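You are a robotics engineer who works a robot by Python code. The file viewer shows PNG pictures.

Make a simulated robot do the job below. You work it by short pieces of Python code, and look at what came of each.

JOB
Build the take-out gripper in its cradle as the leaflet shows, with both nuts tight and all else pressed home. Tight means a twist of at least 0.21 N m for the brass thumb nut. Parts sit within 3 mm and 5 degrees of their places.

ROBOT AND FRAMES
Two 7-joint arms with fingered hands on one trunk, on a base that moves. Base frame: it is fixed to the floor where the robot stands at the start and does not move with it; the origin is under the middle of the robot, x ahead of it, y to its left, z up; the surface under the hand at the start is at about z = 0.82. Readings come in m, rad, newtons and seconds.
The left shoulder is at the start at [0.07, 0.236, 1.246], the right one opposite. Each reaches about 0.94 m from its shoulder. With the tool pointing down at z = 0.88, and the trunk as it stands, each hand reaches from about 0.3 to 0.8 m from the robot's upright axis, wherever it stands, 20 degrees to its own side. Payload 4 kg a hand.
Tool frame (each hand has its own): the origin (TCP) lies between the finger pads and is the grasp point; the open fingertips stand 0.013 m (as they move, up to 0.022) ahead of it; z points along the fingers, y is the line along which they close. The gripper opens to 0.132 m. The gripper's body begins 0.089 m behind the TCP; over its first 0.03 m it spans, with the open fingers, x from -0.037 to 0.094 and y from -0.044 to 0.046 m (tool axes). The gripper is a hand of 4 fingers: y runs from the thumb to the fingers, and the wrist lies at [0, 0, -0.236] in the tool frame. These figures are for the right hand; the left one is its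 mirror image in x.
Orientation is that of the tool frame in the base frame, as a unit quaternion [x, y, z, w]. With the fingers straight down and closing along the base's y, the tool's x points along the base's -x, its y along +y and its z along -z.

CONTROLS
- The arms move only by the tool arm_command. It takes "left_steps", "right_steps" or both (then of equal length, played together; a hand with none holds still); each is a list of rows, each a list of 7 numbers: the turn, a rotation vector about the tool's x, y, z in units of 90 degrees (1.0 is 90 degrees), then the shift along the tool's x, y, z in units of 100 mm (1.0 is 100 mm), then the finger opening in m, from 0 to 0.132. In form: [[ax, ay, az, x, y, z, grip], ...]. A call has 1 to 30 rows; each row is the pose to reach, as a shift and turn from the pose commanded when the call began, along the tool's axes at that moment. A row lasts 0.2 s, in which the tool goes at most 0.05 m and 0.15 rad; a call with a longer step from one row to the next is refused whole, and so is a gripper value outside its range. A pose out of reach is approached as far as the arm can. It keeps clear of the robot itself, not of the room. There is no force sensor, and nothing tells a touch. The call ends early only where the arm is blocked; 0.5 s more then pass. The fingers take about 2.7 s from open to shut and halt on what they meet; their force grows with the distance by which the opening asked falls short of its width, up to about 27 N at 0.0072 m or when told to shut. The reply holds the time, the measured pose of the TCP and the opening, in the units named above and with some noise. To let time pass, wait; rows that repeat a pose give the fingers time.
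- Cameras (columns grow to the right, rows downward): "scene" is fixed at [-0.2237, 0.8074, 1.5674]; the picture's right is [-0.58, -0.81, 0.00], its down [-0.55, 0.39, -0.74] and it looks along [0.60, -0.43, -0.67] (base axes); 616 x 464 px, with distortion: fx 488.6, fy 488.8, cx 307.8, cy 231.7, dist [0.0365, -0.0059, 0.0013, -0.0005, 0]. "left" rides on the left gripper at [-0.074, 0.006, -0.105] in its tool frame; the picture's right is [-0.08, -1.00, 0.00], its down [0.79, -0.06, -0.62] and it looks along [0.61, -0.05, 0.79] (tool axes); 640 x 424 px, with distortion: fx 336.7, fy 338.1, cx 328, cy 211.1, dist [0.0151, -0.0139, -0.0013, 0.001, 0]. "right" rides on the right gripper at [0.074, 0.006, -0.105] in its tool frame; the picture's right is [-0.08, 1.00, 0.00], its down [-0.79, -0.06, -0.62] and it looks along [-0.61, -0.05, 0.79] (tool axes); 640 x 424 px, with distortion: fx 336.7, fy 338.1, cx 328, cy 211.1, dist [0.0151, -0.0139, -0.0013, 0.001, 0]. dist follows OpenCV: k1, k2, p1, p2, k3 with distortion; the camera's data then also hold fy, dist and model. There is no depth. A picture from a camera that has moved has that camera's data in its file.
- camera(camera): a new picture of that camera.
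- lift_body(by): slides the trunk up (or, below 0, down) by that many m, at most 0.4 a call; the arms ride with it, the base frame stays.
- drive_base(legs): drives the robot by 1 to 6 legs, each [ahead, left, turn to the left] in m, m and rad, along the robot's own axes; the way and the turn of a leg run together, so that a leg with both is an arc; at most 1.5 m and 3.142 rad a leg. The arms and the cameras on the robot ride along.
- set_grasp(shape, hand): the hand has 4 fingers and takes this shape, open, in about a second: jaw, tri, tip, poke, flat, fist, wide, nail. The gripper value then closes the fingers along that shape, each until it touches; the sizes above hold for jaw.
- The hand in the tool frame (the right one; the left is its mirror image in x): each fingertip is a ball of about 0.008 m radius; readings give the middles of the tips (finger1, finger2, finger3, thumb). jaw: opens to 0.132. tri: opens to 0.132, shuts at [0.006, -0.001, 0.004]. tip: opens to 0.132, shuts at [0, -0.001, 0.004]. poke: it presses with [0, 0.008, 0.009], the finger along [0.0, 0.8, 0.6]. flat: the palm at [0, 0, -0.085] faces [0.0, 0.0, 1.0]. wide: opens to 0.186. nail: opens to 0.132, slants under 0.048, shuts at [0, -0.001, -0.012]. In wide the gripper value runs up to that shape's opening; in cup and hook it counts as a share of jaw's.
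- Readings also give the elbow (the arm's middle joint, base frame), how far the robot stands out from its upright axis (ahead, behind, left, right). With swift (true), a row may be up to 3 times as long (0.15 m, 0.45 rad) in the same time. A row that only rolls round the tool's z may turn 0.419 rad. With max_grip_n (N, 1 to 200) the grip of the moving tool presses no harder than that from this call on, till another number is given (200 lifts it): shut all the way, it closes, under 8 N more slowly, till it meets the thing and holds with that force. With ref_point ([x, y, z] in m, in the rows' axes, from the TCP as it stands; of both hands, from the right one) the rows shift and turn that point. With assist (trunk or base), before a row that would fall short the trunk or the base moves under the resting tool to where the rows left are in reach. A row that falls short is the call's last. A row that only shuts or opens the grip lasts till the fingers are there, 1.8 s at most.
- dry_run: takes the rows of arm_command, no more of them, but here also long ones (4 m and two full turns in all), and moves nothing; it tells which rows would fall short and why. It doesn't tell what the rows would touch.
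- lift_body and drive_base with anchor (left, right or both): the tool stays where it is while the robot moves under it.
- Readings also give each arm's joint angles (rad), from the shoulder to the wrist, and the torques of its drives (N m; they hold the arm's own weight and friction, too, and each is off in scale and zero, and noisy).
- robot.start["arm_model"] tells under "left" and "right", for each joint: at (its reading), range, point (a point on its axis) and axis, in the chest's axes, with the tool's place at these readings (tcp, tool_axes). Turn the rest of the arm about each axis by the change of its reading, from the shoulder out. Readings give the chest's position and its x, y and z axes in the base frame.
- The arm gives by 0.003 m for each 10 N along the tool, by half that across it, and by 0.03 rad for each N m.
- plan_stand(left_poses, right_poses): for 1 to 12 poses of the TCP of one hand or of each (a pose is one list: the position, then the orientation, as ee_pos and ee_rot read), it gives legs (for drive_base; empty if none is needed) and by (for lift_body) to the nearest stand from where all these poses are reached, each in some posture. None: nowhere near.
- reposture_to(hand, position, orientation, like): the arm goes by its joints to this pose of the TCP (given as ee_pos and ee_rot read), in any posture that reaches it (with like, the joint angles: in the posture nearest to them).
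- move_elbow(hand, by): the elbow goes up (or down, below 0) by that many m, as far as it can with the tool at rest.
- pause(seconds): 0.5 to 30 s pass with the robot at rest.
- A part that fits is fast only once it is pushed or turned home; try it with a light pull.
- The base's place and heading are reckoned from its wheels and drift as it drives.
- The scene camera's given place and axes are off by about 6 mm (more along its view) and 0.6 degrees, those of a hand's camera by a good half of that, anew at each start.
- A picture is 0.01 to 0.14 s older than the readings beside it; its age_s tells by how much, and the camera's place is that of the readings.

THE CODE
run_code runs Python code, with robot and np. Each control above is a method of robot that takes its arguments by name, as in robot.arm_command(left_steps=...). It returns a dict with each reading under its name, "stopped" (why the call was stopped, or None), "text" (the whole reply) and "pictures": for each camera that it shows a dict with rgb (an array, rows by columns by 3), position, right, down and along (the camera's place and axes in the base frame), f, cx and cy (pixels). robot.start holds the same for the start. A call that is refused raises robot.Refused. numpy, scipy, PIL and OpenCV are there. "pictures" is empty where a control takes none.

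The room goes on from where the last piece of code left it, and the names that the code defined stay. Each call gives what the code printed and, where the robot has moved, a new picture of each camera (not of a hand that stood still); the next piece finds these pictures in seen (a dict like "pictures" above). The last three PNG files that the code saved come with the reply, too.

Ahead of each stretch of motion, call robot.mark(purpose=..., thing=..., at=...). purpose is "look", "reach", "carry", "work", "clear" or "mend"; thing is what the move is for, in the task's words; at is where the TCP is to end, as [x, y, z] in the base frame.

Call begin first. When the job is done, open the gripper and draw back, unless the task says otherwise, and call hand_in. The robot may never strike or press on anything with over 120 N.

Request:
begin()

```text
The code runs in /workdir/runs/start0.
t: 0.0
left_ee_pos: [0.4254, 0.3653, 1.0961]
left_ee_rot: [-0.001, 1.0, -0.001, 0.0]
left_gripper_width: 0.1318
left_shape: jaw
left_fingertips: [[-0.0227, 0.0745, 0.0047], [-0.0003, 0.074, 0.0046], [0.0229, 0.0749, 0.0051], [0.0002, -0.076, 0.0038]]
left_joint angles: [-0.229, 2.349, 0.305, 2.128, -1.103, 0.613, -2.217]
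left_joint torques: [9.87, 9.48, 6.48, -5.32, -0.01, 0.01, -0.03]
left_elbow: [0.1572, 0.4772, 1.4855]
right_ee_pos: [0.551, -0.0934, 1.1262]
right_ee_rot: [0.0, 1.0, 0.0, 0.0]
right_gripper_width: 0.1319
right_shape: jaw
right_fingertips: [[0.0233, 0.0736, 0.0046], [-0.0005, 0.0743, 0.0055], [-0.0231, 0.0731, 0.0047], [-0.0004, -0.0751, 0.0051]]
right_joint angles: [2.201, 0.305, -1.929, 1.522, -1.461, 0.6, 1.141]
right_joint torques: [21.0, 0.66, 7.6, -3.8, 0.07, -0.33, 0.11]
right_elbow: [0.3475, -0.3141, 1.4371]
trunk travel left (down, up): [-0.725, 0.215]
robot x, y, heading: [-0.0004, 0.0012, 0.0]
stands out: [0.604, 0.288, 0.562, 0.387]
chest position: [0.0035, 0.0012, 1.2468]
chest axes: [[1.0, 0.0, -0.0032], [0.0, 1.0, -0.001], [0.0032, 0.001, 1.0]]
at 0 s; pictures: scene, right, left
```

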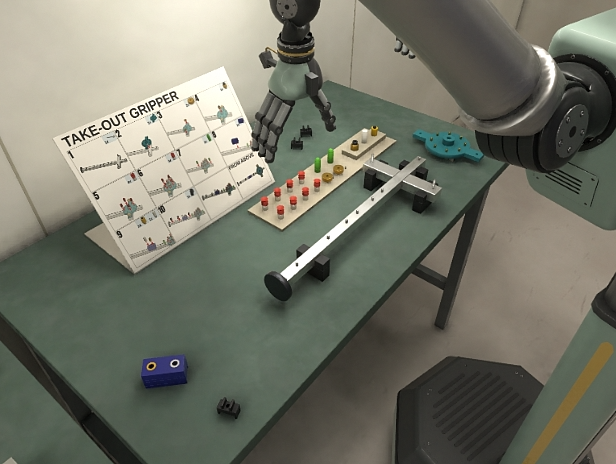

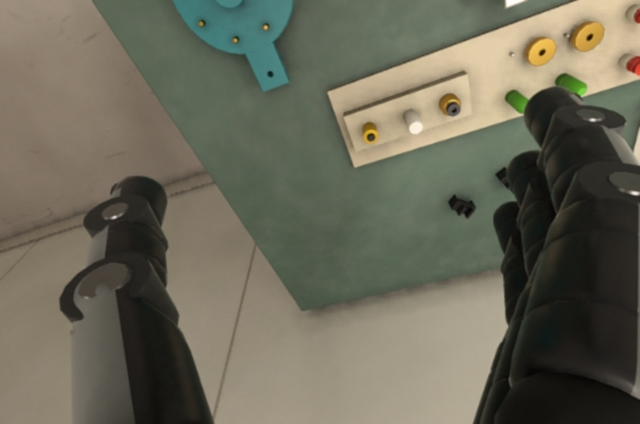

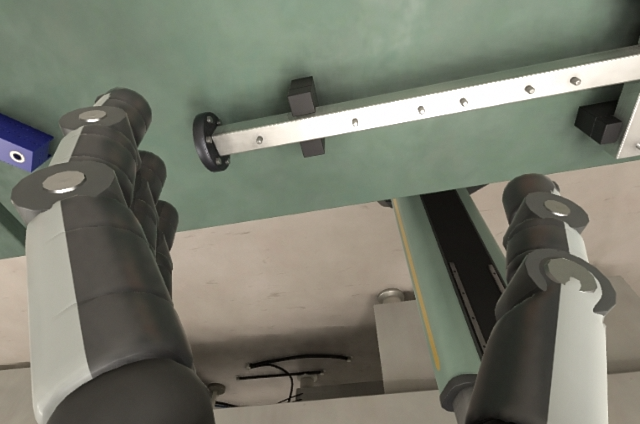

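```python
from PIL import Image
import cv2, os
print(robot.start.keys())
for k,v in robot.start['pictures'].items():
    print(k,{a:(b if a!='rgb' else b.shape) for a,b in v.items()})
print(robot.start['arm_model'])
def crop(img,box,s,name):
    im=Image.fromarray(img).crop(box); im=im.resize((int(im.width*s),int(im.height*s)),Image.BICUBIC); im.save(name)
ims=[robot.camera(camera='scene')['pictures']['scene']['rgb'].astype(float) for i in range(12)]
sc=np.mean(ims,0).round().astype(np.uint8)
crop(sc,(50,60,290,280),5,'a.png')
crop(sc,(240,100,500,310),5,'b.png')
```

```text
dict_keys(['stopped', 'text', 't', 'left_ee_pos', 'left_ee_rot', 'left_gripper_width', 'left_shape', 'left_fingertips', 'left_joint angles', 'left_joint torques', 'left_elbow', 'right_ee_pos', 'right_ee_rot', 'right_gripper_width', 'right_shape', 'right_fingertips', 'right_joint angles', 'right_joint torques', 'right_elbow', 'trunk travel left (down, up)', 'robot x, y, heading', 'stands out', 'chest position', 'chest axes', 'pictures', 'arm_model'])
scene {'position': array([-0.2237,  0.8074,  1.5674]), 'right': array([-0.5845, -0.8114,  0.    ]), 'down': array([-0.5458,  0.3931, -0.74  ]), 'along': array([ 0.6004, -0.4325, -0.6726]), 'f': 488.6, 'cx': 307.8, 'cy': 231.7, 'fy': 488.8, 'dist': array([ 0.0365, -0.0059,  0.0013, -0.0005,  0.    ]), 'model': 'radial', 'age_s': 0.056, 'rgb': (464, 616, 3)}
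right {'position': array([ 0.4773, -0.0875,  1.2322]), 'right': array([ 7.83e-02,  9.97e-01, -2.00e-04]), 'down': array([ 0.7848, -0.0614,  0.6166]), 'along': array([ 0.6148, -0.0485, -0.7873]), 'f': 336.7, 'cx': 328.0, 'cy': 211.1, 'fy': 338.1, 'dist': array([ 0.0151, -0.0139, -0.0013,  0.001 ,  0.    ]), 'model': 'radial', 'age_s': 0.038, 'rgb': (424, 640, 3)}
left {'position': array([0.5   , 0.37  , 1.2004]), 'right': array([ 0.0784, -0.9969,  0.0028]), 'down': array([-0.784 , -0.0599,  0.6178]), 'along': array([-0.6157, -0.0506, -0.7864]), 'f': 336.7, 'cx': 328.0, 'cy': 211.1, 'fy': 338.1, 'dist': array([ 0.0151, -0.0139, -0.0013,  0.001 ,  0.    ]), 'model': 'radial', 'age_s': 0.041, 'rgb': (424, 640, 3)}
{'left': {'at': [-0.22864, 2.34904, 0.30526, 2.12738, -1.10235, 0.61244, -2.21727], 'range': [[-1.15192, 2.96706], [-0.40143, 2.56563], [-2.56563, 2.56563], [0.03491, 2.51327], [-1.46608, 1.46608], [-2.00713, 2.00713], [-3.00197, 3.00197]], 'point': [[0.066, 0.161, 0.0007], [0.066, 0.2342, 0.0007], [0.0823, 0.3083, 0.0721], [0.1512, 0.4747, 0.2385], [0.3809, 0.3347, 0.1542], [0.4172, 0.362, 0.0902], [0.4175, 0.362, 0.0352]], 'axis': [[0.0, -1.0, -0.001], [0.9747, 0.0002, -0.2236], [-0.157, -0.7115, -0.685], [0.1411, 0.6703, -0.7285], [-0.6496, -0.4926, -0.579], [-0.6029, 0.7978, -0.0024], [-0.0055, -0.0012, 1.0]], 'slides': [False, False, False, False, False, False, False], 'tcp': [0.4185, 0.3623, -0.1462], 'tool_axes': [[-1.0, -0.0007, -0.0055], [-0.0007, 1.0, 0.0012], [0.0055, 0.0012, -1.0]]}, 'right': {'at': [2.20051, 0.30526, -1.92807, 1.5221, -1.46067, 0.60022, 1.14197], 'range': [[-1.15192, 2.96706], [-0.40143, 2.56563], [-2.56563, 2.56563], [0.03491, 2.51327], [-1.46608, 1.46608], [-2.00713, 2.00713], [-3.00197, 3.00197]], 'point': [[0.066, -0.1636, 0.0003],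 [0.066, -0.2368, 0.0002], [0.1461, -0.2682, 0.059], [0.3467, -0.3134, 0.1925], [0.5021, -0.0782, 0.1861], [0.5428, -0.0966, 0.1215], [0.5431, -0.0965, 0.0665]], 'axis': [[0.0, -1.0, -0.001], [0.5915, 0.0008, -0.8063], [0.769, -0.3012, 0.5639], [-0.4695, 0.3326, 0.8179], [0.7469, -0.3443, 0.5688], [0.4164, 0.9092, 0.0036], [0.0058, 0.0013, -1.0]], 'slides': [False, False, False, False, False, False, False], 'tcp': [0.5441, -0.0963, -0.1148], 'tool_axes': [[-1.0, 0.0006, -0.0058], [0.0006, 1.0, 0.0013], [0.0058, 0.0013, -1.0]]}}
at 0 s; pictures: a.png, b.png
```

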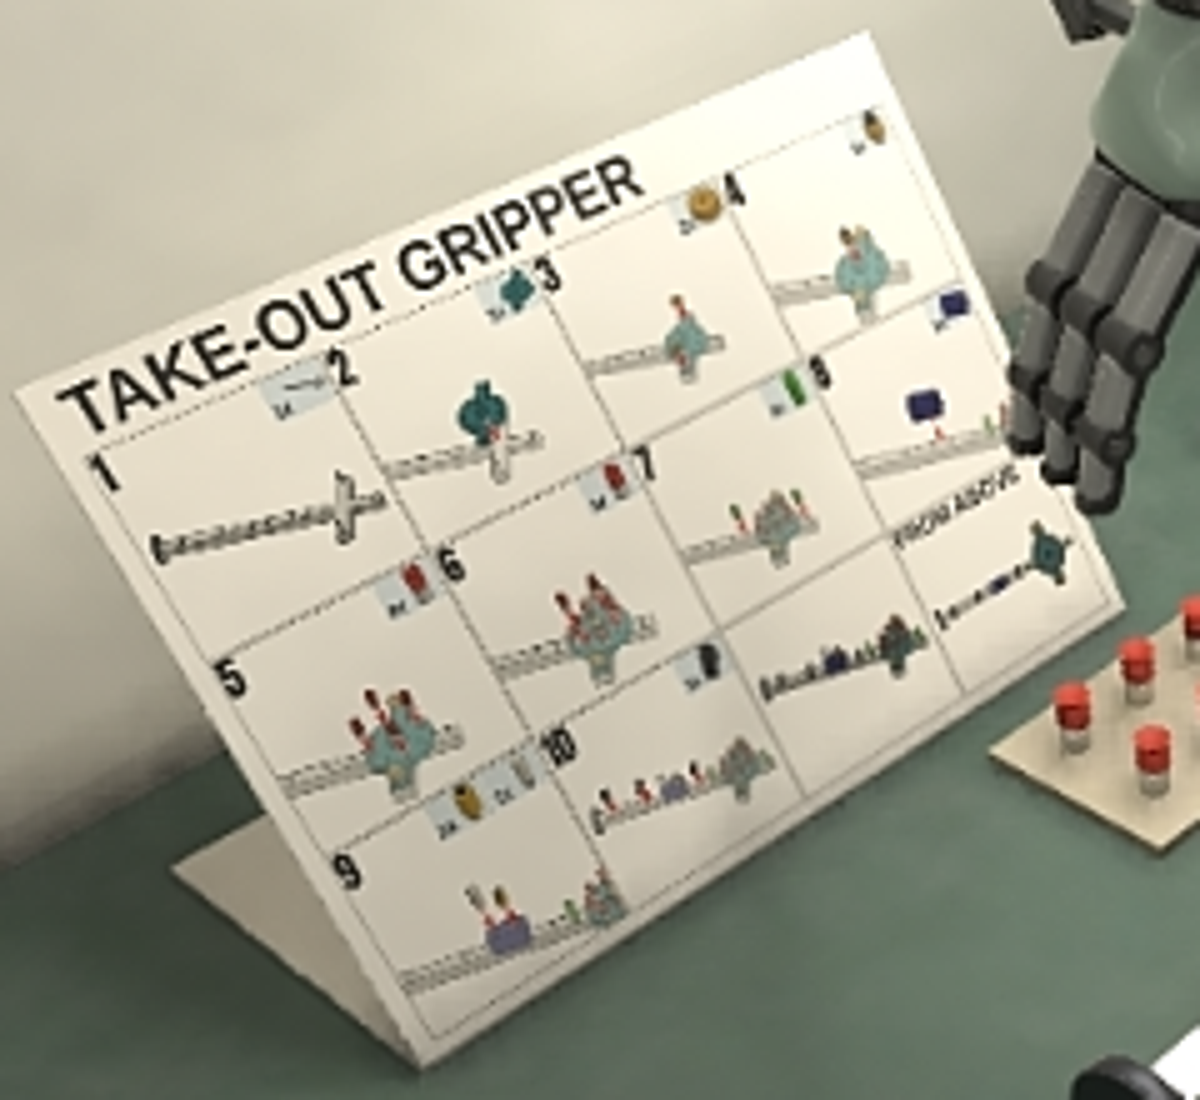

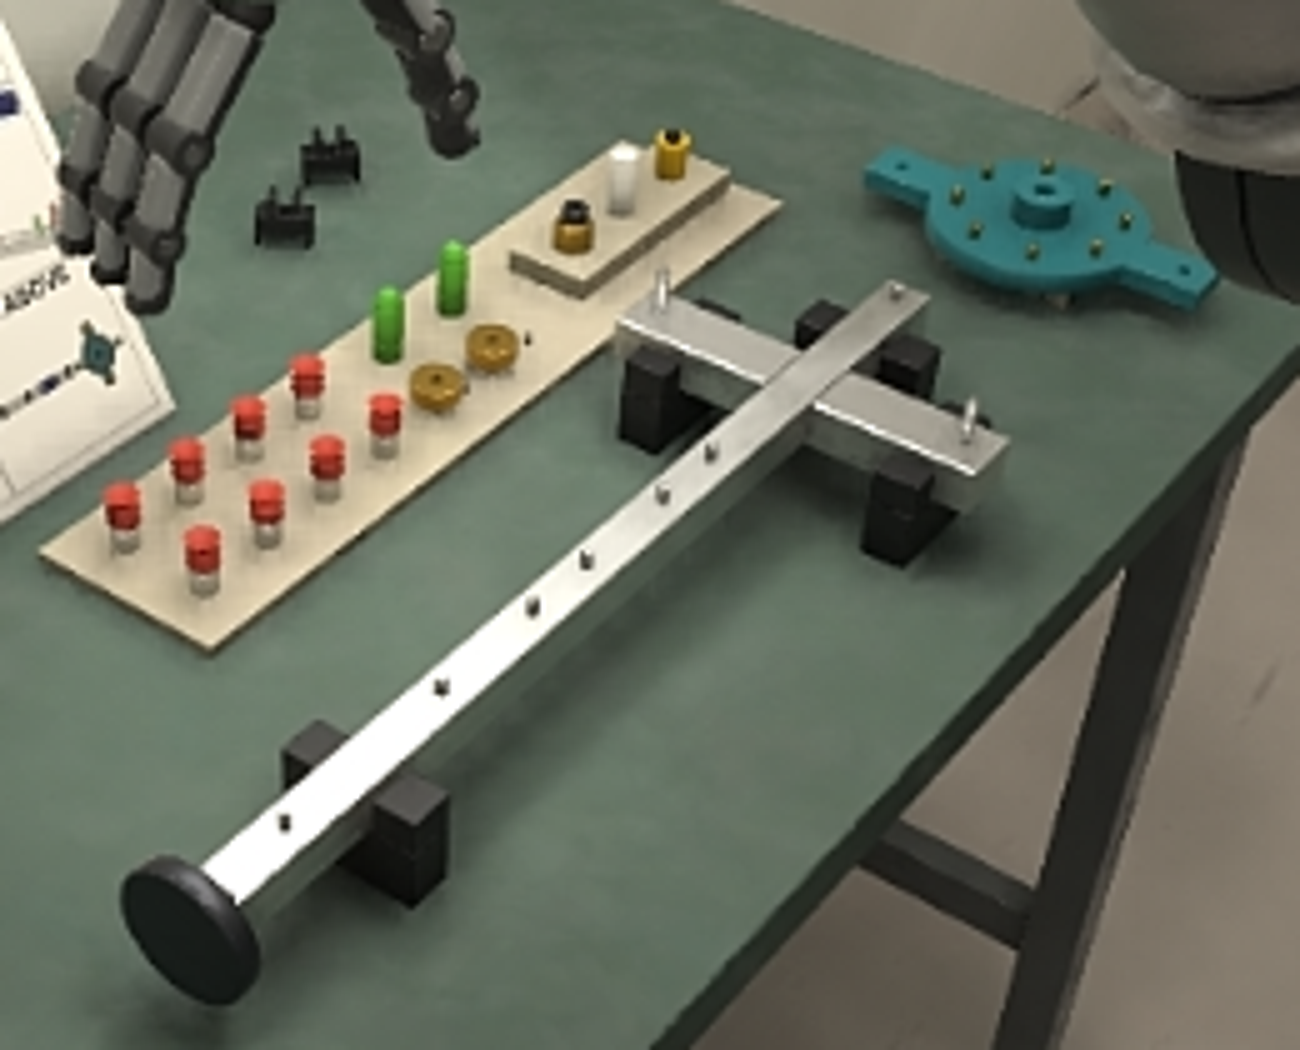

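```python
from scipy.spatial.transform import Rotation as Rot
np.set_printoptions(precision=4,suppress=True,linewidth=150)
def K(c): return np.array([[c['f'],0,c['cx']],[0,c['fy'],c['cy']],[0,0,1.]])
def Rc(c):
    M=np.stack([c['right'],c['down'],c['along']],1); u,s,vt=np.linalg.svd(M); return u@vt
def ray(c,uv):
    p=cv2.undistortPoints(np.array(uv,float).reshape(-1,1,2),K(c),np.array(c['dist'])).reshape(-1,2)
    d=np.c_[p,np.ones(len(p))]@Rc(c).T
    d/=np.linalg.norm(d,axis=1)[:,None]
    return d if np.ndim(uv)>1 else d[0]
def onz(c,uv,z):
    d=ray(c,uv); o=np.array(c['position'])
    if d.ndim==1: return o+d*(z-o[2])/d[2]
    return o+d*((z-o[2])/d[:,2])[:,None]
def proj(c,P):
    Q=(np.atleast_2d(P)-c['position'])@Rc(c)
    p=cv2.projectPoints(Q.reshape(-1,1,3),np.zeros(3),np.zeros(3),K(c),np.array(c['dist']))[0].reshape(-1,2)
    return p if np.ndim(P)>1 else p[0]
def tri(obs):
    A=np.zeros((3,3));b=np.zeros(3)
    for c,uv in obs:
        d=ray(c,uv);M=np.eye(3)-np.outer(d,d);A+=M;b+=M@c['position']
    P=np.linalg.solve(A,b)
    return P,[np.round(proj(c,P)-uv,1) for c,uv in obs]
def snap(name,n=6):
    ps=[robot.camera(camera=name)['pictures'][name] for i in range(n)]
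    c=dict(ps[-1]); c['rgb']=np.mean([p['rgb'].astype(float) for p in ps],0).round().astype(np.uint8)
    for k in ['position','right','down','along']: c[k]=np.mean([p[k] for p in ps],0)
    return c
from PIL import ImageDraw
def view(c,box,s,name,grid=True,pts=None,gamma=1.0):
    img=c['rgb'] if isinstance(c,dict) else c
    if gamma!=1: img=(255*(img/255.)**gamma).astype(np.uint8)
    box=[int(round(b)) for b in box]
    im=Image.fromarray(img).crop(box); im=im.resize((int(im.width*s),int(im.height*s)),Image.BICUBIC)
    d=ImageDraw.Draw(im)
    if grid:
        st=10 if s>=5 else (20 if s>=2.5 else 50)
        for u in range((box[0]//st+1)*st,box[2],st):
            x=(u+.5-box[0])*s; d.line([x,0,x,6],fill=(255,255,0)); d.text((x+2,6),str(u),fill=(255,255,0))
        for v in range((box[1]//st+1)*st,box[3],st):
            y=(v+.5-box[1])*s; d.line([0,y,6,y],fill=(255,255,0)); d.text((8,y-4),str(v),fill=(255,255,0))
    if pts is not None:
        for u,v in np.atleast_2d(pts):
            x=(u+.5-box[0])*s;y=(v+.5-box[1])*s; d.ellipse([x-2,y-2,x+2,y+2],fill=(255,0,255))
    if name: im.save(name)
    return im
S0=snap('scene',12);L0=snap('left',12);R0=snap('right',12)
for n,uv in dict(leafL=(134,273),leafR=(275,181),blue=(165,385),clip=(229,412),clip2=(297,146),clip3=(306,133),tray1=(248,210),tray2=(282,230),tray3=(396,140),teal=(448,155),edge1=(235,463),edge2=(500,170)).items(): print(n,onz(S0,uv,0.82))
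view(L0,(180,20,640,200),3,'a.png');view(R0,(160,0,640,240),3,'b.png');view(S0,(120,340,260,430),8,'c.png',gamma=.7)
```

```text
leafL [0.5509 0.693  0.82  ]
leafR [0.6496 0.2821 0.82  ]
blue [0.2731 0.7454 0.82  ]
clip [0.1677 0.6817 0.82  ]
clip2 [0.7522 0.1418 0.82  ]
clip3 [0.7942 0.0806 0.82  ]
tray1 [0.5895 0.3977 0.82  ]
tray2 [0.4826 0.3712 0.82  ]
tray3 [ 0.6124 -0.1058  0.82  ]
teal [ 0.4725 -0.1675  0.82  ]
edge1 [0.0924 0.7129 0.82  ]
edge2 [ 0.3442 -0.2237  0.82  ]
at 0 s; pictures: a.png, b.png, c.png
```

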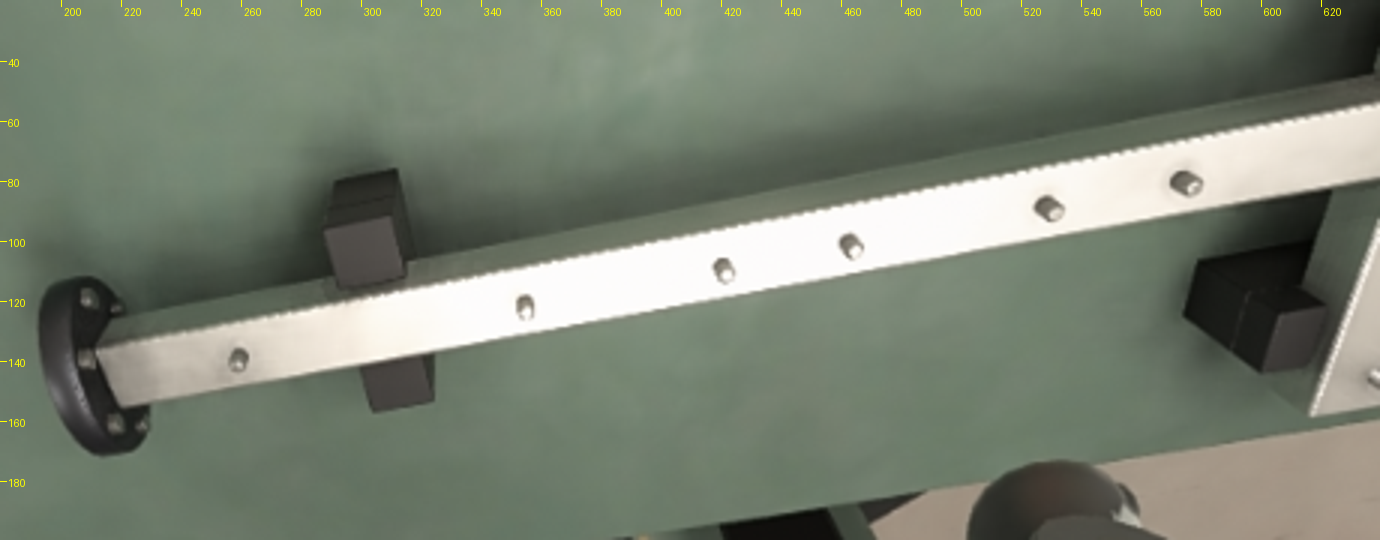

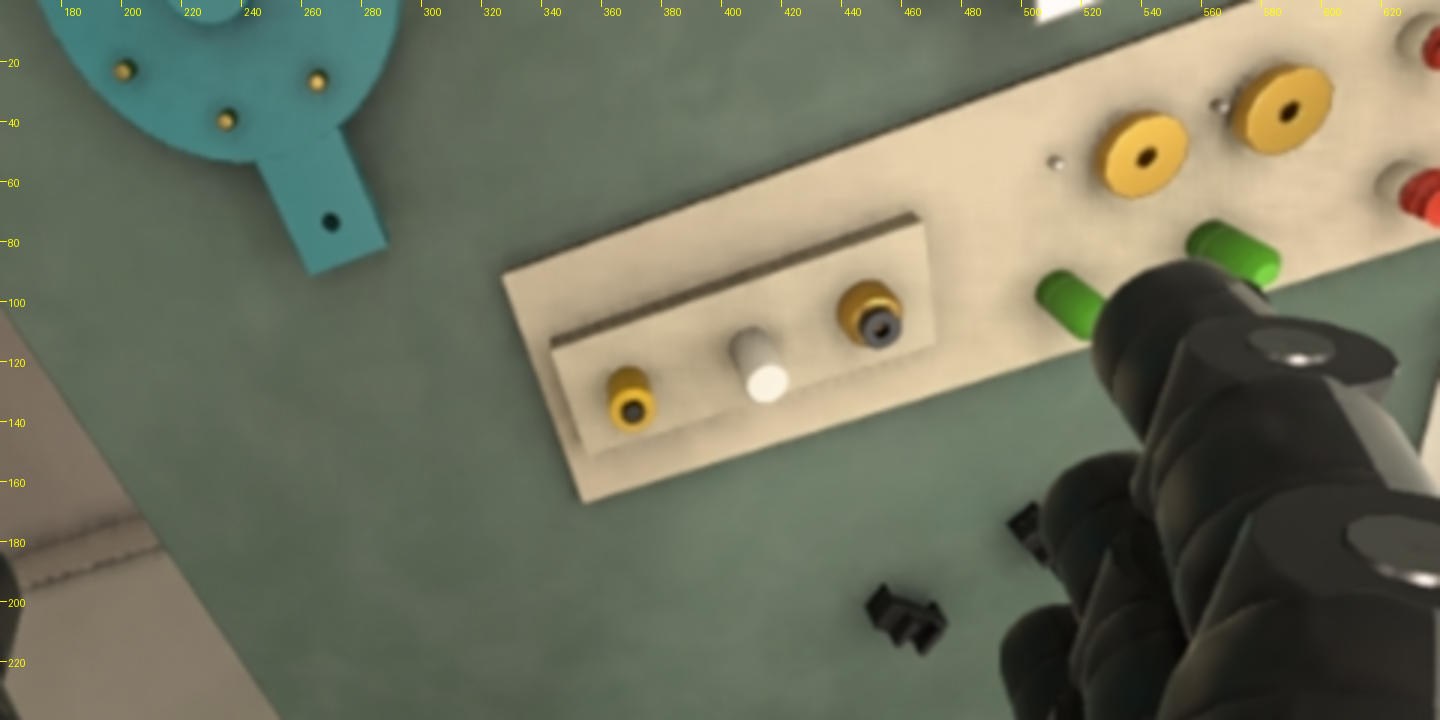

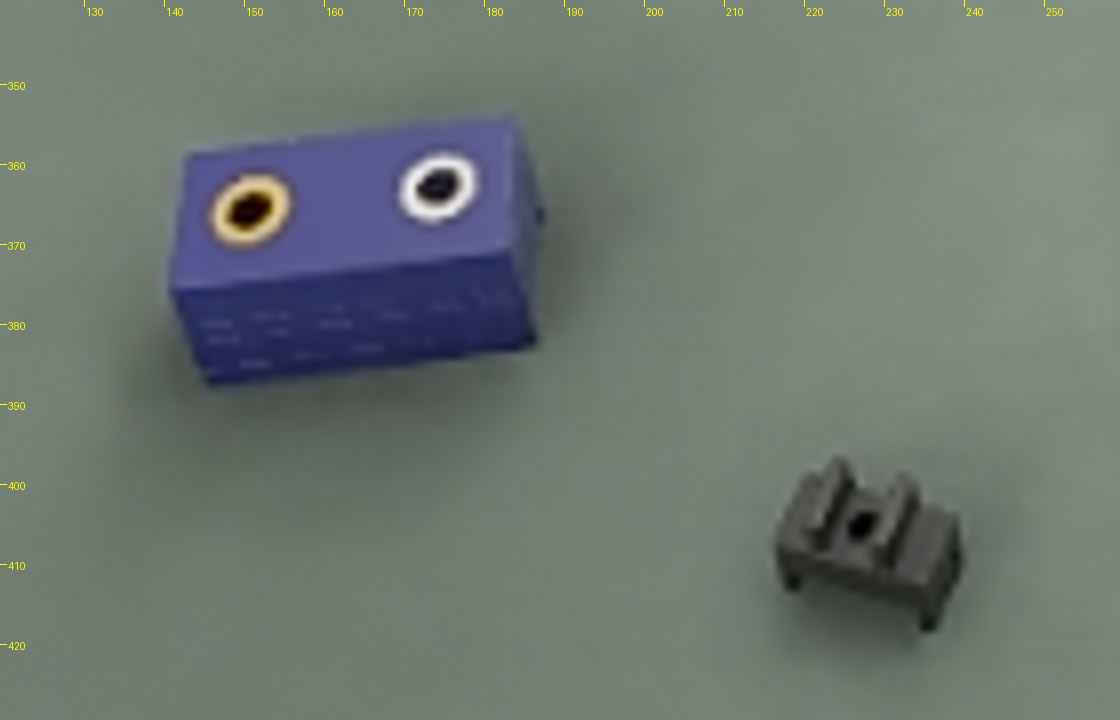

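```python
from scipy.optimize import least_squares
uv=np.array([[52.6,138.3],[223.3,65.6],[274.7,181],[134,272.6]])
def leaf(p):
    x,y,yaw,tilt,w,h=p
    u=np.array([np.sin(yaw),-np.cos(yaw),0]); f=np.array([np.cos(yaw),np.sin(yaw),0]); v=f*np.cos(tilt)+np.array([0,0,1])*np.sin(tilt)
    o=np.array([x,y,0.822])
    return np.array([o-u*w/2+v*h,o+u*w/2+v*h,o+u*w/2,o-u*w/2]),u,v
r=least_squares(lambda p:(proj(S0,leaf(p)[0])-uv).ravel(),[.6,.49,.24,1,.42,.3]);print(r.x,np.degrees(r.x[2:4]),r.fun)
LF,Lu,Lv=leaf(r.x);print(LF)
# beam pegs from scene + left
sp=[(296.5,264.3),(328,237.3),(346.3,221),(357,211.6),(372.2,198.7),(382,190)]
lp=[(258.7,139),(354.3,121.3),(420.6,109),(463,101),(529,88.5),(574.7,80)]
for a,b in zip(sp,lp): print(tri([(S0,a),(L0,b)]))
for n,a,b in [('nut1',(327,176),(588.7,36.5)),('nut2',(338,168.3),(541.3,51.5)),('white',(364.3,130),(415,127)),('b1',(354.6,140.8),(453,109)),('b2',(374.3,126.5),(370,136.5)),('hole',(420,133),(269.5,73)),('trayc',(396,140.3),(327,90.5))]: print(n,tri([(S0,a),(R0,b)]))
```

```text
[0.599  0.4884 0.2379 1.0558 0.4206 0.2996] [13.628 60.493] [-0.1226 -0.1902  0.1381  0.2558 -0.1436 -0.1669  0.1329  0.1212]
[[0.6928 0.7275 1.0827]
 [0.7919 0.3188 1.0827]
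 [0.6485 0.284  0.822 ]
 [0.5494 0.6928 0.822 ]]
(array([0.3336, 0.4315, 0.87  ]), [array([ 0.8, -0.1]), array([-1.4, -0.8])])
(array([0.3606, 0.3323, 0.8689]), [array([ 0.7, -0.3]), array([-1.4, -0.9])])
(array([0.3787, 0.2678, 0.8692]), [array([ 0.8, -0.4]), array([-1.7, -1.1])])
(array([0.3898, 0.2281, 0.8692]), [array([ 0.8, -0.5]), array([-1.9, -1.1])])
(array([0.4062, 0.1684, 0.8682]), [array([ 0.9, -0.7]), array([-2.6, -1.2])])
(array([0.4172, 0.1287, 0.8687]), [array([ 0.8, -0.7]), array([-2.6, -1.1])])
nut1 (array([0.5718, 0.1772, 0.8393]), [array([-0.9, -0.7]), array([-1.2, -2.6])])
nut2 (array([0.5831, 0.1327, 0.8383]), [array([-0.9, -0.7]), array([-1.2, -2.5])])
white (array([ 0.642 , -0.004 ,  0.8752]), [array([-0.7, -0.6]), array([-1., -2.])])
b1 (array([0.6298, 0.0395, 0.8631]), [array([-0.7, -0.6]), array([-1., -2.])])
b2 (array([ 0.6553, -0.0532,  0.863 ]), [array([-0.8, -0.5]), array([-1.1, -2. ])])
hole (array([ 0.5821, -0.1636,  0.8379]), [array([-0.9, -0.2]), array([-1.7, -2. ])])
trayc (array([ 0.6114, -0.101 ,  0.8225]), [array([-0.9, -0.4]), array([-1.3, -2. ])])
at 0 s; pictures: none, as the robot has not moved
```

```python
rs=[robot.camera(camera='left') for i in range(8)]
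print(rs[0].keys()); print(rs[0]['text'])
for r in rs: print(r.get('t'),r.get('left_ee_pos'),r.get('left_ee_rot'),r['pictures']['left']['position'],r['pictures']['left']['along'],r['pictures']['left']['age_s'])
print(np.std([r['pictures']['left']['rgb'].astype(float) for r in rs],0).mean())
TH=np.radians(14.0)
def unit(v): v=np.array(v,float); return v/np.linalg.norm(v)
def Rdown(yaw): return Rot.from_euler('z',yaw,degrees=True)*Rot.from_quat([0,1,0,0])
CMD={h:[np.array(robot.start[h+'_ee_pos']),Rot.from_quat(robot.start[h+'_ee_rot']),0.132] for h in ['left','right']}
def rows_of(h,poses):
    p0,R0_,g0=CMD[h]
    return [list(map(float,np.r_[(R0_.inv()*R).as_rotvec()/(np.pi/2),R0_.inv().apply(p-p0)/0.1,g])) for p,R,g in poses]
def dry(h,poses):
    r=robot.dry_run(**{h+'_steps':rows_of(h,poses)}); print(r['text']); return r
Rl=Rdown(14)*Rot.from_euler('y',-85,degrees=True)
print(Rl.as_matrix())
cam=np.array([0.45,0.45,1.10]); p=cam-Rl.apply([-0.074,0.006,-0.105]); print(p)
dry('left',[(p,Rl,0.132)]);
```

```text
dict_keys(['stopped', 'text', 'taken', 'pictures'])
taken
None None None [0.5    0.37   1.2004] [-0.6157 -0.0506 -0.7864] 0.041
None None None [0.5    0.37   1.2004] [-0.6157 -0.0506 -0.7864] 0.041
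None None None [0.5    0.37   1.2004] [-0.6157 -0.0506 -0.7864] 0.041
None None None [0.5    0.37   1.2004] [-0.6157 -0.0506 -0.7864] 0.041
None None None [0.5    0.37   1.2004] [-0.6157 -0.0506 -0.7864] 0.041
None None None [0.5    0.37   1.2004] [-0.6157 -0.0506 -0.7864] 0.041
None None None [0.5    0.37   1.2004] [-0.6157 -0.0506 -0.7864] 0.041
None None None [0.5    0.37   1.2004] [-0.6157 -0.0506 -0.7864] 0.041
3.106697727172913
[[-0.0846 -0.2419  0.9666]
 [-0.0211  0.9703  0.241 ]
 [-0.9962 -0.     -0.0872]]
[0.5467 0.4679 1.0171]
left hand would fall short: row 1 (row 1: joint 7 at its end (1 is at the shoulder); short by 0.04 m and 0.332 rad; another posture of the arm reaches the last pose; with assist the robot looks for a place from which the rows are in reach)
left fingertips at the last pose, as now bent (base frame): [[0.535, 0.539, 1.04], [0.533, 0.539, 1.018], [0.531, 0.539, 0.995], [0.568, 0.393, 1.017]]
at 0 s; pictures: scene
```

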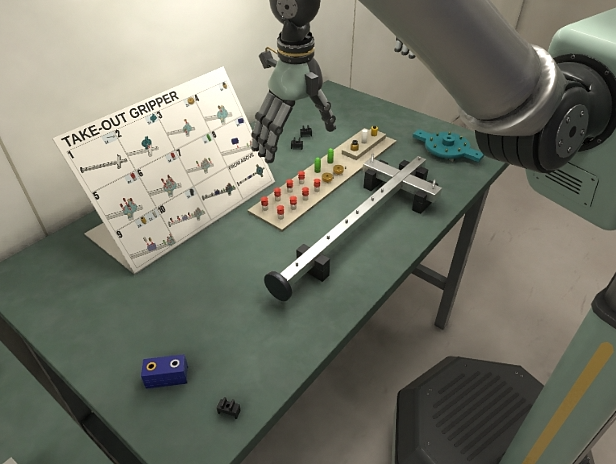

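```python
AM=robot.start['arm_model']
LAST=robot.start
def chest():
    return np.array(LAST['chest position']),np.array(LAST['chest axes']).T
def fk(h,q,full=False):
    m=AM[h]; R=np.eye(3); t=np.zeros(3); pts=[];axs=[]
    for i in range(7):
        a=np.array(m['axis'][i]);a=a/np.linalg.norm(a);p=np.array(m['point'][i])
        pts.append(R@p+t);axs.append(R@a)
        Ri=Rot.from_rotvec(a*(q[i]-m['at'][i])).as_matrix()
        t=t+R@(p-Ri@p); R=R@Ri
    c,C=chest()
    P=C@(R@np.array(m['tcp'])+t)+c; RR=C@R@np.array(m['tool_axes']).T
    if full: return P,RR,np.array(pts)@C.T+c,np.array(axs)@C.T
    return P,RR
for h in AM: print(fk(h,LAST[h+'_joint angles']))
def ik(h,p,R,q0,it=60):
    q=np.array(q0,float); rg=np.array(AM[h]['range']); lo=rg[:,0]+.05;hi=rg[:,1]-.05
    for k in range(it):
        P,RR,pts,axs=fk(h,q,True)
        e=np.r_[p-P,0.25*(R*Rot.from_matrix(RR).inv()).as_rotvec()]
        if np.linalg.norm(e)<3e-4: break
        J=np.r_[np.cross(axs,P-pts).T,0.25*axs.T]
        act=np.ones(7)
        for z in range(3):
            Ja=J*act
            dq=Ja.T@np.linalg.solve(Ja@Ja.T+1e-4*np.eye(6),e)
            bad=((q<=lo)&(dq<0))|((q>=hi)&(dq>0))
            if not bad.any(): break
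            act[bad]=0
        dq*=min(1,0.3/max(np.abs(dq).max(),1e-9)); q=np.clip(q+dq,lo,hi)
    return q,np.linalg.norm(e)
def follow(h,q,p,R,n=12):
    P,RR=fk(h,q);R0_=Rot.from_matrix(RR);rv=(R0_.inv()*R).as_rotvec()
    for s in np.linspace(0,1,n+1)[1:]:
        q,e=ik(h,P+(p-P)*s,R0_*Rot.from_rotvec(rv*s),q,15)
    return q,e
for h,pts in [('right',[(0.47,-0.17,.86),(0.44,0.03,.89),(0.58,0.15,.84),(0.53,0.35,.85),(0.78,0.1,.83),(0.335,0.43,.88)]),('left',[(0.27,0.745,.85),(0.17,0.68,.83),(0.38,0.25,.88),(0.53,0.35,.85),(0.44,0.03,.89),(0.78,0.1,.83)])]:
    for p in pts:
        print(h,p)
        q0,e=follow(h,LAST[h+'_joint angles'],np.array(p),Rdown(0)); print('  ',q0.round(2),round(e,4))
```

```text
(array([0.421 , 0.3634, 1.0986]), array([[-1.    , -0.0011,  0.0006],
       [-0.0011,  1.    ,  0.0004],
       [-0.0006,  0.0004, -1.    ]]))
(array([ 0.5473, -0.0956,  1.1304]), array([[-1.    ,  0.0002,  0.0029],
       [ 0.0002,  1.    , -0.0009],
       [-0.0029, -0.0009, -1.    ]]))
right (0.47, -0.17, 0.86)
   [ 1.8   0.58 -2.12  1.94 -1.11  0.03  1.32] 0.0
right (0.44, 0.03, 0.89)
   [ 1.78  0.07 -1.96  1.77 -1.17  0.13  1.68] 0.0
right (0.58, 0.15, 0.84)
   [ 1.47 -0.35 -1.82  0.66 -1.31  0.1   1.04] 0.0191
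right (0.53, 0.35, 0.85)
   [ 1.26 -0.35 -1.46  0.76 -1.42 -0.27  1.05] 0.1662
right (0.78, 0.1, 0.83)
   [ 1.51 -0.35 -2.52  0.4  -0.71  0.68  1.23] 0.091
right (0.335, 0.43, 0.88)
   [ 0.95 -0.35 -1.22  1.25 -1.42 -0.64  1.31] 0.1633
left (0.27, 0.745, 0.85)
   [-0.46  2.06 -0.79  1.44 -0.29  0.56 -2.95] 0.0
left (0.17, 0.68, 0.83)
   [-0.28  2.13 -1.17  1.79 -0.06  0.31 -2.95] 0.0
left (0.38, 0.25, 0.88)
   [-0.92  2.5   0.47  2.31 -0.76 -0.01 -1.77] 0.0
left (0.53, 0.35, 0.85)
   [-1.07  2.5   0.41  1.71 -0.69  0.29 -2.17] 0.0
left (0.44, 0.03, 0.89)
   [-1.1   2.52  0.92  2.23 -0.79  0.05 -1.62] 0.1027
left (0.78, 0.1, 0.83)
   [-1.1   2.52  0.78  1.74 -0.66  0.02 -2.06] 0.2261
at 0 s; pictures: none, as the robot has not moved
```

```python
import time
rng=np.random.default_rng(0)
def margin(h,q):
    rg=np.array(AM[h]['range']); return np.minimum(q-rg[:,0],rg[:,1]-q)
def sols(h,p,R,n=25):
    rg=np.array(AM[h]['range']);out=[]
    for i in range(n):
        q,e=ik(h,np.array(p),R,rng.uniform(rg[:,0],rg[:,1]),40)
        if e<1e-3: out.append(q)
    return sorted(out,key=lambda q:-margin(h,q).min())
t0=time.time()
for h,p,y in [('left',(0.44,-0.01,.89),194),('left',(0.53,0.35,.85),194),('left',(0.27,0.745,.85),194),('left',(0.58,0.135,.84),194),('left',(0.65,-0.05,.86),194),('left',(0.79,0.08,.83),194),('right',(0.79,0.08,.83),14),('right',(0.58,0.175,.84),14),('right',(0.63,0.04,.86),14),('right',(0.38,0.27,.9),14)]:
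    s=sols(h,p,Rdown(y));print(h,p,y,len(s))
    for q in s[:3]: print('   ',q.round(2),margin(h,q).min().round(2),fk(h,q,True)[2][3].round(2))
print(time.time()-t0)
```

```text
left (0.44, -0.01, 0.89) 194 2
    [ 2.15 -0.12 -2.41  1.89 -0.56  0.32  2.15] 0.15 [0.37 0.17 1.42]
    [ 1.61  0.18 -1.75  1.78 -1.39  0.    1.85] 0.08 [0.42 0.27 1.26]
left (0.53, 0.35, 0.85) 194 14
    [ 1.82  0.86 -2.24  1.66 -1.08  0.13  1.02] 0.33 [0.31 0.48 1.29]
    [ 1.74  0.89 -2.09  1.64 -1.17  0.08  0.98] 0.29 [0.31 0.49 1.27]
    [ 1.66  0.92 -1.97  1.63 -1.24  0.04  0.95] 0.23 [0.3  0.49 1.26]
left (0.27, 0.745, 0.85) 194 15
    [-0.27  1.96 -0.77  1.41 -0.55  0.51  0.26] 0.61 [0.12 0.57 1.35]
    [1.88 0.75 2.05 1.34 0.94 0.36 1.23] 0.52 [0.3  0.49 1.3 ]
    [1.99 0.79 2.11 1.37 0.78 0.44 1.13] 0.46 [0.28 0.5  1.32]
left (0.58, 0.135, 0.84) 194 3
    [ 1.46  0.41 -1.69  1.34 -1.39 -0.07  1.18] 0.07 [0.4  0.34 1.21]
    [ 1.44  0.41 -1.66  1.34 -1.41 -0.08  1.17] 0.06 [0.4  0.34 1.2 ]
    [ 1.44  0.41 -1.65  1.34 -1.42 -0.09  1.17] 0.05 [0.4  0.34 1.2 ]
left (0.65, -0.05, 0.86) 194 6
    [ 0.84 -0.35 -0.29  0.89 -0.06 -1.78 -0.82] 0.05 [0.33 0.11 1.05]
    [ 0.84 -0.35 -0.34  0.89  0.14 -1.78 -0.98] 0.05 [0.33 0.11 1.05]
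    [ 0.84 -0.35 -0.36  0.88  0.22 -1.78 -1.05] 0.05 [0.33 0.11 1.05]
left (0.79, 0.08, 0.83) 194 0
right (0.79, 0.08, 0.83) 14 0
right (0.58, 0.175, 0.84) 14 0
right (0.63, 0.04, 0.86) 14 7
    [ 1.71 -0.26 -2.38  0.85 -0.96  0.63  1.01] 0.14 [ 0.4  -0.13  1.27]
    [ 1.76 -0.27 -2.48  0.9  -0.83  0.69  1.12] 0.09 [ 0.4  -0.12  1.28]
    [ 0.75 -0.32 -0.34  1.05  0.04 -1.85 -1.39] 0.08 [ 0.31 -0.12  1.03]
right (0.38, 0.27, 0.9) 14 0
7.7724409103393555
at 0 s; pictures: none, as the robot has not moved
```

```python
def sp_(x,y): return (240+x/5-.5,100+y/5-.5)
cups_top=[sp_(*a) for a in [(121,494),(186,450),(248,406),(307,365),(202,537),(266,491),(327,446),(385,404)]]
P0={}
for i,a in enumerate(cups_top): P0['cup%d'%i]=onz(S0,a,0.858)
P0['g1']=onz(S0,sp_(388,292),0.868);P0['g2']=onz(S0,sp_(453,246),0.868)
P0['nut1']=np.array([0.5718,0.1772,0.8393]);P0['nut2']=np.array([0.5831,0.1327,0.8383])
P0['b1']=np.array([0.6298,0.0395,0.8631]);P0['white']=np.array([0.642,-0.004,0.8752]);P0['b2']=np.array([0.6553,-0.0532,0.863])
P0['disc']=onz(S0,sp_(1043,188),0.853);P0['h1']=onz(S0,sp_(903,166),0.838);P0['h2']=onz(S0,sp_(1185,270),0.838)
P0['studF']=onz(S0,sp_(660,308),0.864);P0['studN']=onz(S0,sp_(967,438),0.864)
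for i,a in enumerate(sp+[sp_(897,291)]): P0['peg%d'%(i+1)]=onz(S0,a,0.869)
P0['clipA']=onz(S0,sp_(285,212),0.83);P0['clipB']=onz(S0,sp_(330,150),0.83);P0['clipC']=onz(S0,(227,405),0.83)
P0['blkB']=onz(S0,(150.3,365.2),0.85);P0['blkW']=onz(S0,(173.7,362.3),0.85)
Tz=Rot.from_euler('z',15,degrees=True)
for k,v in P0.items(): print(k,v,Tz.inv().apply(v))
def evalstand(X,Y,hd,dz,verbose=False):
    o=Tz.apply([X,Y,dz]);Rb=Rot.from_euler('z',hd,degrees=True);res=[]
    cr=(P0['studF']+P0['studN'])/2
    for h,nm,p,y in [('right','disc',P0['disc'],15),('right','studN',P0['studN']+[0,0,.02],15),('right','studF',P0['studF']+[0,0,.02],15),('right','cup0',P0['cup0'],15),('right','cup4',P0['cup4']+[0,0,.08],15),('right','clipB',P0['clipB'],15),('right','clipA',P0['clipA'],15),('right','peg2',P0['peg2']+[0,0,.06],15),('left','blk',P0['blkB'],195),('left','peg4',(P0['peg4']+P0['peg3'])/2+[0,0,.06],195),('left','clipC',P0['clipC'],195)]:
        pl=Rb.inv().apply(p-o);R=Rb.inv()*Rdown(y)
        best=(-1,None)
        for q0 in ([1.8,.4,-2.12,1.7,-1.1,.2,1.3],[2.1,.1,-2.5,1.5,-.6,.6,1.3]):
            q,e=ik(h,pl,R,q0,40); m=min(margin(h,q).min(),q[3]-.4) if e<1e-3 else -e*5
            if m>best[0]: best=(m,q)
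        res.append(best[0])
        if verbose: print(h,nm,pl,round(best[0],2),best[1].round(2))
    return np.array(res)
for X in [0.04,0.08]:
  for Y,hd in [(0.17,15),(0.2,5),(0.25,0),(0.2,15)]:
    for dz in [0,-0.08]:
        print(X,Y,hd,dz,evalstand(X,Y,hd,dz).round(2))
```

```text
cup0 [0.5637 0.367  0.858 ] [0.6395 0.2086 0.858 ]
cup1 [0.5743 0.324  0.858 ] [0.6385 0.1643 0.858 ]
cup2 [0.5861 0.2802 0.858 ] [0.6387 0.1189 0.858 ]
cup3 [0.5974 0.2371 0.858 ] [0.6384 0.0744 0.858 ]
cup4 [0.5152 0.3537 0.858 ] [0.5892 0.2083 0.858 ]
cup5 [0.526  0.3108 0.858 ] [0.5885 0.1641 0.858 ]
cup6 [0.5375 0.2676 0.858 ] [0.5885 0.1193 0.858 ]
cup7 [0.5484 0.225  0.858 ] [0.588  0.0754 0.858 ]
g1 [0.6138 0.1749 0.868 ] [0.6381 0.01   0.868 ]
g2 [0.6283 0.1217 0.868 ] [ 0.6384 -0.045   0.868 ]
nut1 [0.5718 0.1772 0.8393] [0.5982 0.0232 0.8393]
nut2 [0.5831 0.1327 0.8383] [ 0.5976 -0.0227  0.8383]
b1 [0.6298 0.0395 0.8631] [ 0.6186 -0.1249  0.8631]
white [ 0.642  -0.004   0.8752] [ 0.6191 -0.17    0.8752]
b2 [ 0.6553 -0.0532  0.863 ] [ 0.6192 -0.221   0.863 ]
disc [ 0.5024 -0.1913  0.853 ] [ 0.4358 -0.3148  0.853 ]
h1 [ 0.5806 -0.166   0.838 ] [ 0.5178 -0.3106  0.838 ]
h2 [ 0.4161 -0.2108  0.838 ] [ 0.3474 -0.3113  0.838 ]
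studF [0.526  0.0677 0.864 ] [ 0.5256 -0.0707  0.864 ]
studN [0.3584 0.022  0.864 ] [ 0.3519 -0.0715  0.864 ]
peg1 [0.335  0.4325 0.869 ] [0.4355 0.331  0.869 ]
peg2 [0.3608 0.3341 0.869 ] [0.435  0.2293 0.869 ]
peg3 [0.3788 0.27   0.869 ] [0.4358 0.1628 0.869 ]
peg4 [0.3897 0.2306 0.869 ] [0.4361 0.1219 0.869 ]
peg5 [0.4047 0.1726 0.869 ] [0.4356 0.062  0.869 ]
peg6 [0.416  0.1323 0.869 ] [0.436  0.0201 0.869 ]
peg7 [ 0.4617 -0.0347  0.869 ] [ 0.437 -0.153  0.869]
clipA [0.7574 0.1398 0.83  ] [ 0.7678 -0.061   0.83  ]
clipB [0.7972 0.0802 0.83  ] [ 0.7908 -0.1289  0.83  ]
clipC [0.1748 0.6803 0.83  ] [0.3449 0.6119 0.83  ]
blkB [0.3018 0.7528 0.85  ] [0.4864 0.6491 0.85  ]
blkW [0.284  0.7191 0.85  ] [0.4605 0.6211 0.85  ]
0.04 0.17 15 0 [ 0.1  -0.05  0.35  0.25  0.27 -0.17 -0.05  0.29  0.11  0.36  0.11]
0.04 0.17 15 -0.08 [-0.04 -0.15  0.24  0.27  0.25 -0.15 -0.01  0.35  0.13  0.43  0.05]
0.04 0.2 5 0 [ 0.12  0.13  0.38 -0.02  0.2  -0.35 -0.26  0.26  0.13  0.34  0.07]
0.04 0.2 5 -0.08 [ 0.16  0.05  0.29  0.05  0.19 -0.36 -0.23  0.25  0.05  0.42  0.06]
0.04 0.25 0 0 [ 0.11  0.22  0.35 -0.03  0.2  -0.39 -0.36  0.28  0.06  0.36  0.08]
0.04 0.25 0 -0.08 [ 0.14  0.15  0.3  -0.01  0.2  -0.51 -0.35  0.28  0.05  0.44 -0.12]
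0.04 0.2 15 0 [ 0.09 -0.04  0.32  0.34  0.27 -0.17 -0.06  0.35  0.13  0.29  0.09]
0.04 0.2 15 -0.08 [-0.07 -0.14  0.23  0.27  0.23 -0.17 -0.01  0.42  0.15  0.36  0.05]
0.08 0.17 15 0 [ 0.11 -0.19  0.35  0.33  0.26  0.06  0.22  0.28  0.1   0.35  0.05]
0.08 0.17 15 -0.08 [-0.18 -0.29  0.22  0.27  0.31  0.1   0.25  0.35  0.06  0.38  0.05]
0.08 0.2 5 0 [ 0.1  -0.04  0.38  0.14  0.27 -0.2  -0.07  0.26  0.05  0.35  0.06]
0.08 0.2 5 -0.08 [ 0.14 -0.14  0.27  0.17  0.19 -0.17 -0.02  0.27  0.05  0.32 -0.08]
0.08 0.25 0 0 [ 0.1   0.1   0.36  0.14  0.28 -0.32 -0.19  0.27  0.05  0.41 -0.06]
0.08 0.25 0 -0.08 [ 0.13 -0.03  0.29  0.17  0.21 -0.31 -0.15  0.31 -0.4   0.39 -0.22]
0.08 0.2 15 0 [ 0.12 -0.18  0.32  0.36  0.27  0.    0.2   0.34  0.12  0.28  0.11]
0.08 0.2 15 -0.08 [-0.22 -0.28  0.21  0.27  0.29  0.07  0.23  0.38  0.06  0.36 -0.02]
at 0 s; pictures: none, as the robot has not moved
```

```python
def ikopt(h,p,R,q0,n=15):
    q,e=ik(h,p,R,q0,40); rg=np.array(AM[h]['range'])
    for k in range(n):
        P,RR,pts,axs=fk(h,q,True);J=np.r_[np.cross(axs,P-pts).T,0.25*axs.T]
        nv=np.linalg.svd(J)[2][-1]
        f=lambda q:np.sum(1/(q-rg[:,0]+.02)+1/(rg[:,1]-q+.02))
        s=0.08 if f(np.clip(q+.02*nv,*rg.T))<f(np.clip(q-.02*nv,*rg.T)) else -0.08
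        q2,e2=ik(h,p,R,q+s*nv,8)
        if e2<1e-3 and (f(q2)<f(q) or e>1e-3): q,e=q2,e2
        else: break
    return q,e
def evalstand(X,Y,hd,dz,verbose=False):
    o=Tz.apply([X,Y,dz]);Rb=Rot.from_euler('z',hd,degrees=True);res=[]
    for h,nm,p,y in [('right','disc',P0['disc'],15),('right','studN',P0['studN']+[0,0,.02],15),('right','studNup',P0['studN']+[0,0,.08],15),('right','cup0',P0['cup0'],15),('right','cup4',P0['cup4']+[0,0,.08],15),('right','clipB',P0['clipB'],15),('right','peg2',P0['peg2']+[0,0,.06],15),('left','blk',P0['blkB'],195),('left','peg4',(P0['peg4']+P0['peg3'])/2+[0,0,.06],195),('left','clipC',P0['clipC']+[0,0,.05],195)]:
        pl=Rb.inv().apply(p-o);R=Rb.inv()*Rdown(y)
        q,e=ikopt(h,pl,R,[2.0,.3,-2.3,1.6,-.8,.4,1.3]); m=min(margin(h,q).min(),q[3]-.4) if e<1e-3 else -e*5
        res.append(m)
        if verbose: print(h,nm,pl,round(m,2),q.round(2))
    return np.array(res)
for X,Y,hd,dz in [(0,0.2,15,0),(0.02,0.2,15,0),(0.02,0.2,15,.05),(0.02,0.23,10,0),(0.03,0.25,8,0),(0.0,0.23,15,0)]:
    print(X,Y,hd,dz,evalstand(X,Y,hd,dz).round(2))
evalstand(0.01,0.21,15,0,True)
```

```text
0 0.2 15 0 [ 0.2   0.13  0.06  0.23  0.37 -0.36  0.45  0.28  0.37  0.09]
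0.02 0.2 15 0 [ 0.19  0.07 -0.05  0.3   0.37 -0.27  0.44  0.26  0.38  0.05]
0.02 0.2 15 0.05 [ 0.29  0.15  0.05  0.27  0.37 -0.32  0.43  0.31  0.36  0.19]
0.02 0.23 10 0 [ 0.24  0.15  0.08  0.22  0.35 -0.38  0.41  0.22  0.4   0.13]
0.03 0.25 8 0 [ 0.25  0.16  0.09  0.24  0.37 -0.39  0.41  0.2   0.38  0.05]
0.0 0.23 15 0 [ 0.21  0.15  0.08  0.32  0.38 -0.39  0.41  0.26  0.31  0.13]
right disc [ 0.4258 -0.5248  0.853 ] 0.2 [ 1.79  1.39 -2.09  1.69 -1.27  0.    0.3 ]
right studN [ 0.3419 -0.2815  0.884 ] 0.1 [ 1.91  1.08 -2.18  2.41 -1.24 -0.12  1.26]
right studNup [ 0.3419 -0.2815  0.944 ] -0.01 [ 1.95  1.14 -1.97  2.46 -1.42  0.06  1.3 ]
right cup0 [ 0.6295 -0.0014  0.858 ] 0.3 [ 1.66 -0.1  -2.15  0.9  -1.14  0.42  1.07]
right cup4 [ 0.5792 -0.0017  0.938 ] 0.37 [ 1.91  0.02 -2.14  1.33 -1.09  0.46  1.33]
right clipB [ 0.7808 -0.3389  0.83  ] -0.32 [ 1.52  0.18 -2.52  0.4  -0.82  0.85  0.65]
right peg2 [0.425  0.0193 0.929 ] 0.45 [ 1.99  0.07 -2.05  1.9  -1.02  0.26  1.8 ]
left blk [0.4764 0.4391 0.85  ] 0.27 [ 1.79  1.15 -2.14  1.72 -1.19  0.04  0.55]
left peg4 [ 0.426  -0.0677  0.929 ] 0.35 [ 1.97 -0.05 -2.02  1.78 -1.03  0.3   1.82]
left clipC [0.3349 0.4019 0.88  ] 0.09 [ 2.    1.49 -2.22  2.27 -1.38 -0.12  0.76]
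at 0 s; pictures: none, as the robot has not moved
```

```python
ex=Tz.apply([1,0,0]);ey=Tz.apply([0,1,0]);ez=np.array([0,0,1.])
Ln=np.cross(Lu,Lv);print(Ln)
def lookpose(a,b,d,pitch=22):
    tgt=(LF[2]+LF[3])/2+Lu*a+Lv*b
    R=Rot.from_rotvec(-ey*np.radians(pitch))*Rdown(194)
    al=R.apply([0.61,-0.05,0.79]);cam=tgt-unit(al)*d
    return cam-R.apply([-0.074,0.006,-0.105]),R
p,R=lookpose(0.10,0.16,0.215);print(p,R.as_matrix())
q1,e=ikopt('left',p,R,[2.0,.5,-2.3,1.6,-.8,.4,1.3]);print(q1,e)
q0=np.array(LAST['left_joint angles'])
for s in np.linspace(0,1,11):
    P,RR,pts,axs=fk('left',q0+(q1-q0)*s,True);print(round(s,1),P,pts[3],RR[:,2])
print()
for q in sols('left',p,R,40)[:12]: print(q.round(2),fk('left',q,True)[2][3])
```

```text
[-0.8458 -0.2051  0.4925]
[0.6252 0.3861 1.    ] [[ 0.9     0.2431  0.3618]
 [ 0.2231 -0.97    0.097 ]
 [ 0.3745 -0.0065 -0.9272]]
[ 2.0506  0.9515 -2.1227  1.6992 -1.1677 -0.0675  0.9593] 6.203972376661416e-07
0.0 [0.421  0.3634 1.0986] [0.1555 0.4762 1.4843] [ 0.0006  0.0004 -1.    ]
0.1 [0.4235 0.4276 1.1032] [0.1011 0.5132 1.4556] [ 0.1228 -0.0601 -0.9906]
0.2 [0.4211 0.4706 1.0864] [0.0633 0.5432 1.4111] [ 0.2169 -0.1273 -0.9679]
0.3 [0.4245 0.4881 1.0537] [0.0469 0.5652 1.3584] [ 0.2805 -0.2001 -0.9388]
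0.4 [0.439  0.4805 1.015 ] [0.053  0.5787 1.3065] [ 0.3128 -0.2713 -0.9103]
0.5 [0.4635 0.4531 0.9799] [0.0791 0.5836 1.2641] [ 0.3162 -0.3281 -0.8902]
0.6 [0.4938 0.4157 0.9549] [0.1199 0.5804 1.2379] [ 0.2992 -0.3538 -0.8862]
0.7 [0.5256 0.38   0.9423] [0.1679 0.5697 1.2323] [ 0.2773 -0.3319 -0.9017]
0.8 [0.5577 0.3578 0.9431] [0.2149 0.5525 1.2484] [ 0.2712 -0.2499 -0.9295]
0.9 [0.5909 0.3583 0.96  ] [0.2529 0.5298 1.2844] [ 0.2982 -0.1043 -0.9488]
1.0 [0.6252 0.3861 1.    ] [0.2754 0.5027 1.3356] [ 0.3618  0.097  -0.9272]

[-0.84  2.34  0.59  1.74 -0.9   0.07  1.09] [0.2764 0.4723 1.3977]
[-0.99  2.23  0.86  1.71 -1.08 -0.02  1.  ] [0.2751 0.4948 1.357 ]
[ 1.82  1.   -1.77  1.67 -1.33 -0.17  0.89] [0.2776 0.5116 1.2928]
[ 1.76  1.01 -1.7   1.66 -1.36 -0.2   0.88] [0.2783 0.5124 1.2839]
[ 2.17 -0.31  2.31  1.76  0.78  0.12  1.96] [0.3608 0.1526 1.4203]
[ 1.72  1.01 -1.64  1.66 -1.39 -0.22  0.87] [0.2789 0.5128 1.277 ]
[ 1.71  1.01 -1.63  1.66 -1.39 -0.22  0.87] [0.2791 0.5128 1.2757]
[ 1.71  1.01 -1.62  1.66 -1.39 -0.22  0.87] [0.2791 0.5129 1.2748]
[-1.08  2.19  1.01  1.7  -1.16 -0.06  0.96] [0.2753 0.5022 1.3369]
[ 2.28  0.82 -2.51  1.74 -0.93  0.05  1.07] [0.2761 0.4773 1.3903]
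[ 2.12 -0.35  2.23  1.75  0.86  0.08  2.  ] [0.3658 0.1411 1.4053]
[ 2.29 -0.19  2.51  1.78  0.56  0.18  1.84] [0.3463 0.1897 1.4545]
at 0 s; pictures: none, as the robot has not moved
```

```python
def upd(r):
    global LAST
    LAST=r
    if r.get('stopped'): print('STOPPED',r['stopped'])
    return r
def meas(h): return np.array(LAST[h+'_ee_pos']),Rot.from_quat(LAST[h+'_ee_rot'])
robot.mark(purpose='look',thing='leaflet',at=list(map(float,p)))
r=upd(robot.reposture_to(hand='left',position=list(map(float,p)),orientation=list(map(float,R.as_quat())),like=list(map(float,q1))))
print(r['text'])
CMD['left']=[p.copy(),R,0.132]
LA=snap('left',12)
Image.fromarray(LA['rgb']).rotate(180).resize((1600,1060),Image.BICUBIC).save('a.png')
```

```text
t: 6.2
left_ee_pos: [0.625, 0.3853, 1.0008]
left_ee_rot: [0.974, 0.12, 0.189, -0.026]
left_gripper_width: 0.1319
left_shape: jaw
left_fingertips: [[-0.0227, 0.0745, 0.0047], [-0.0003, 0.074, 0.0046], [0.0229, 0.0749, 0.0051], [0.0002, -0.076, 0.0038]]
left_joint angles: [2.0, 0.981, -2.025, 1.714, -1.225, -0.101, 0.953]
left_joint torques: [16.43, -4.91, 9.29, -2.45, 0.39, -0.28, -0.1]
left_elbow: [0.2738, 0.5088, 1.3226]
right_ee_pos: [0.551, -0.0933, 1.1264]
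right_ee_rot: [0.0, 1.0, -0.001, -0.001]
right_gripper_width: 0.1319
right_shape: jaw
right_fingertips: [[0.0233, 0.0736, 0.0046], [-0.0005, 0.0743, 0.0055], [-0.0231, 0.0731, 0.0047], [-0.0004, -0.0751, 0.0051]]
right_joint angles: [2.201, 0.305, -1.925, 1.524, -1.463, 0.6, 1.143]
right_joint torques: [21.02, 0.51, 7.89, -3.72, 0.01, -0.24, 0.13]
right_elbow: [0.3475, -0.3141, 1.4371]
trunk travel left (down, up): [-0.725, 0.215]
robot x, y, heading: [-0.0004, 0.0012, 0.0]
stands out: [0.678, 0.288, 0.59, 0.387]
chest position: [0.005, 0.0021, 1.246]
chest axes: [[1.0, 0.0, -0.0038], [0.0, 1.0, -0.0011], [0.0038, 0.0011, 1.0]]
at 6 s; pictures: scene, left, a.png
```

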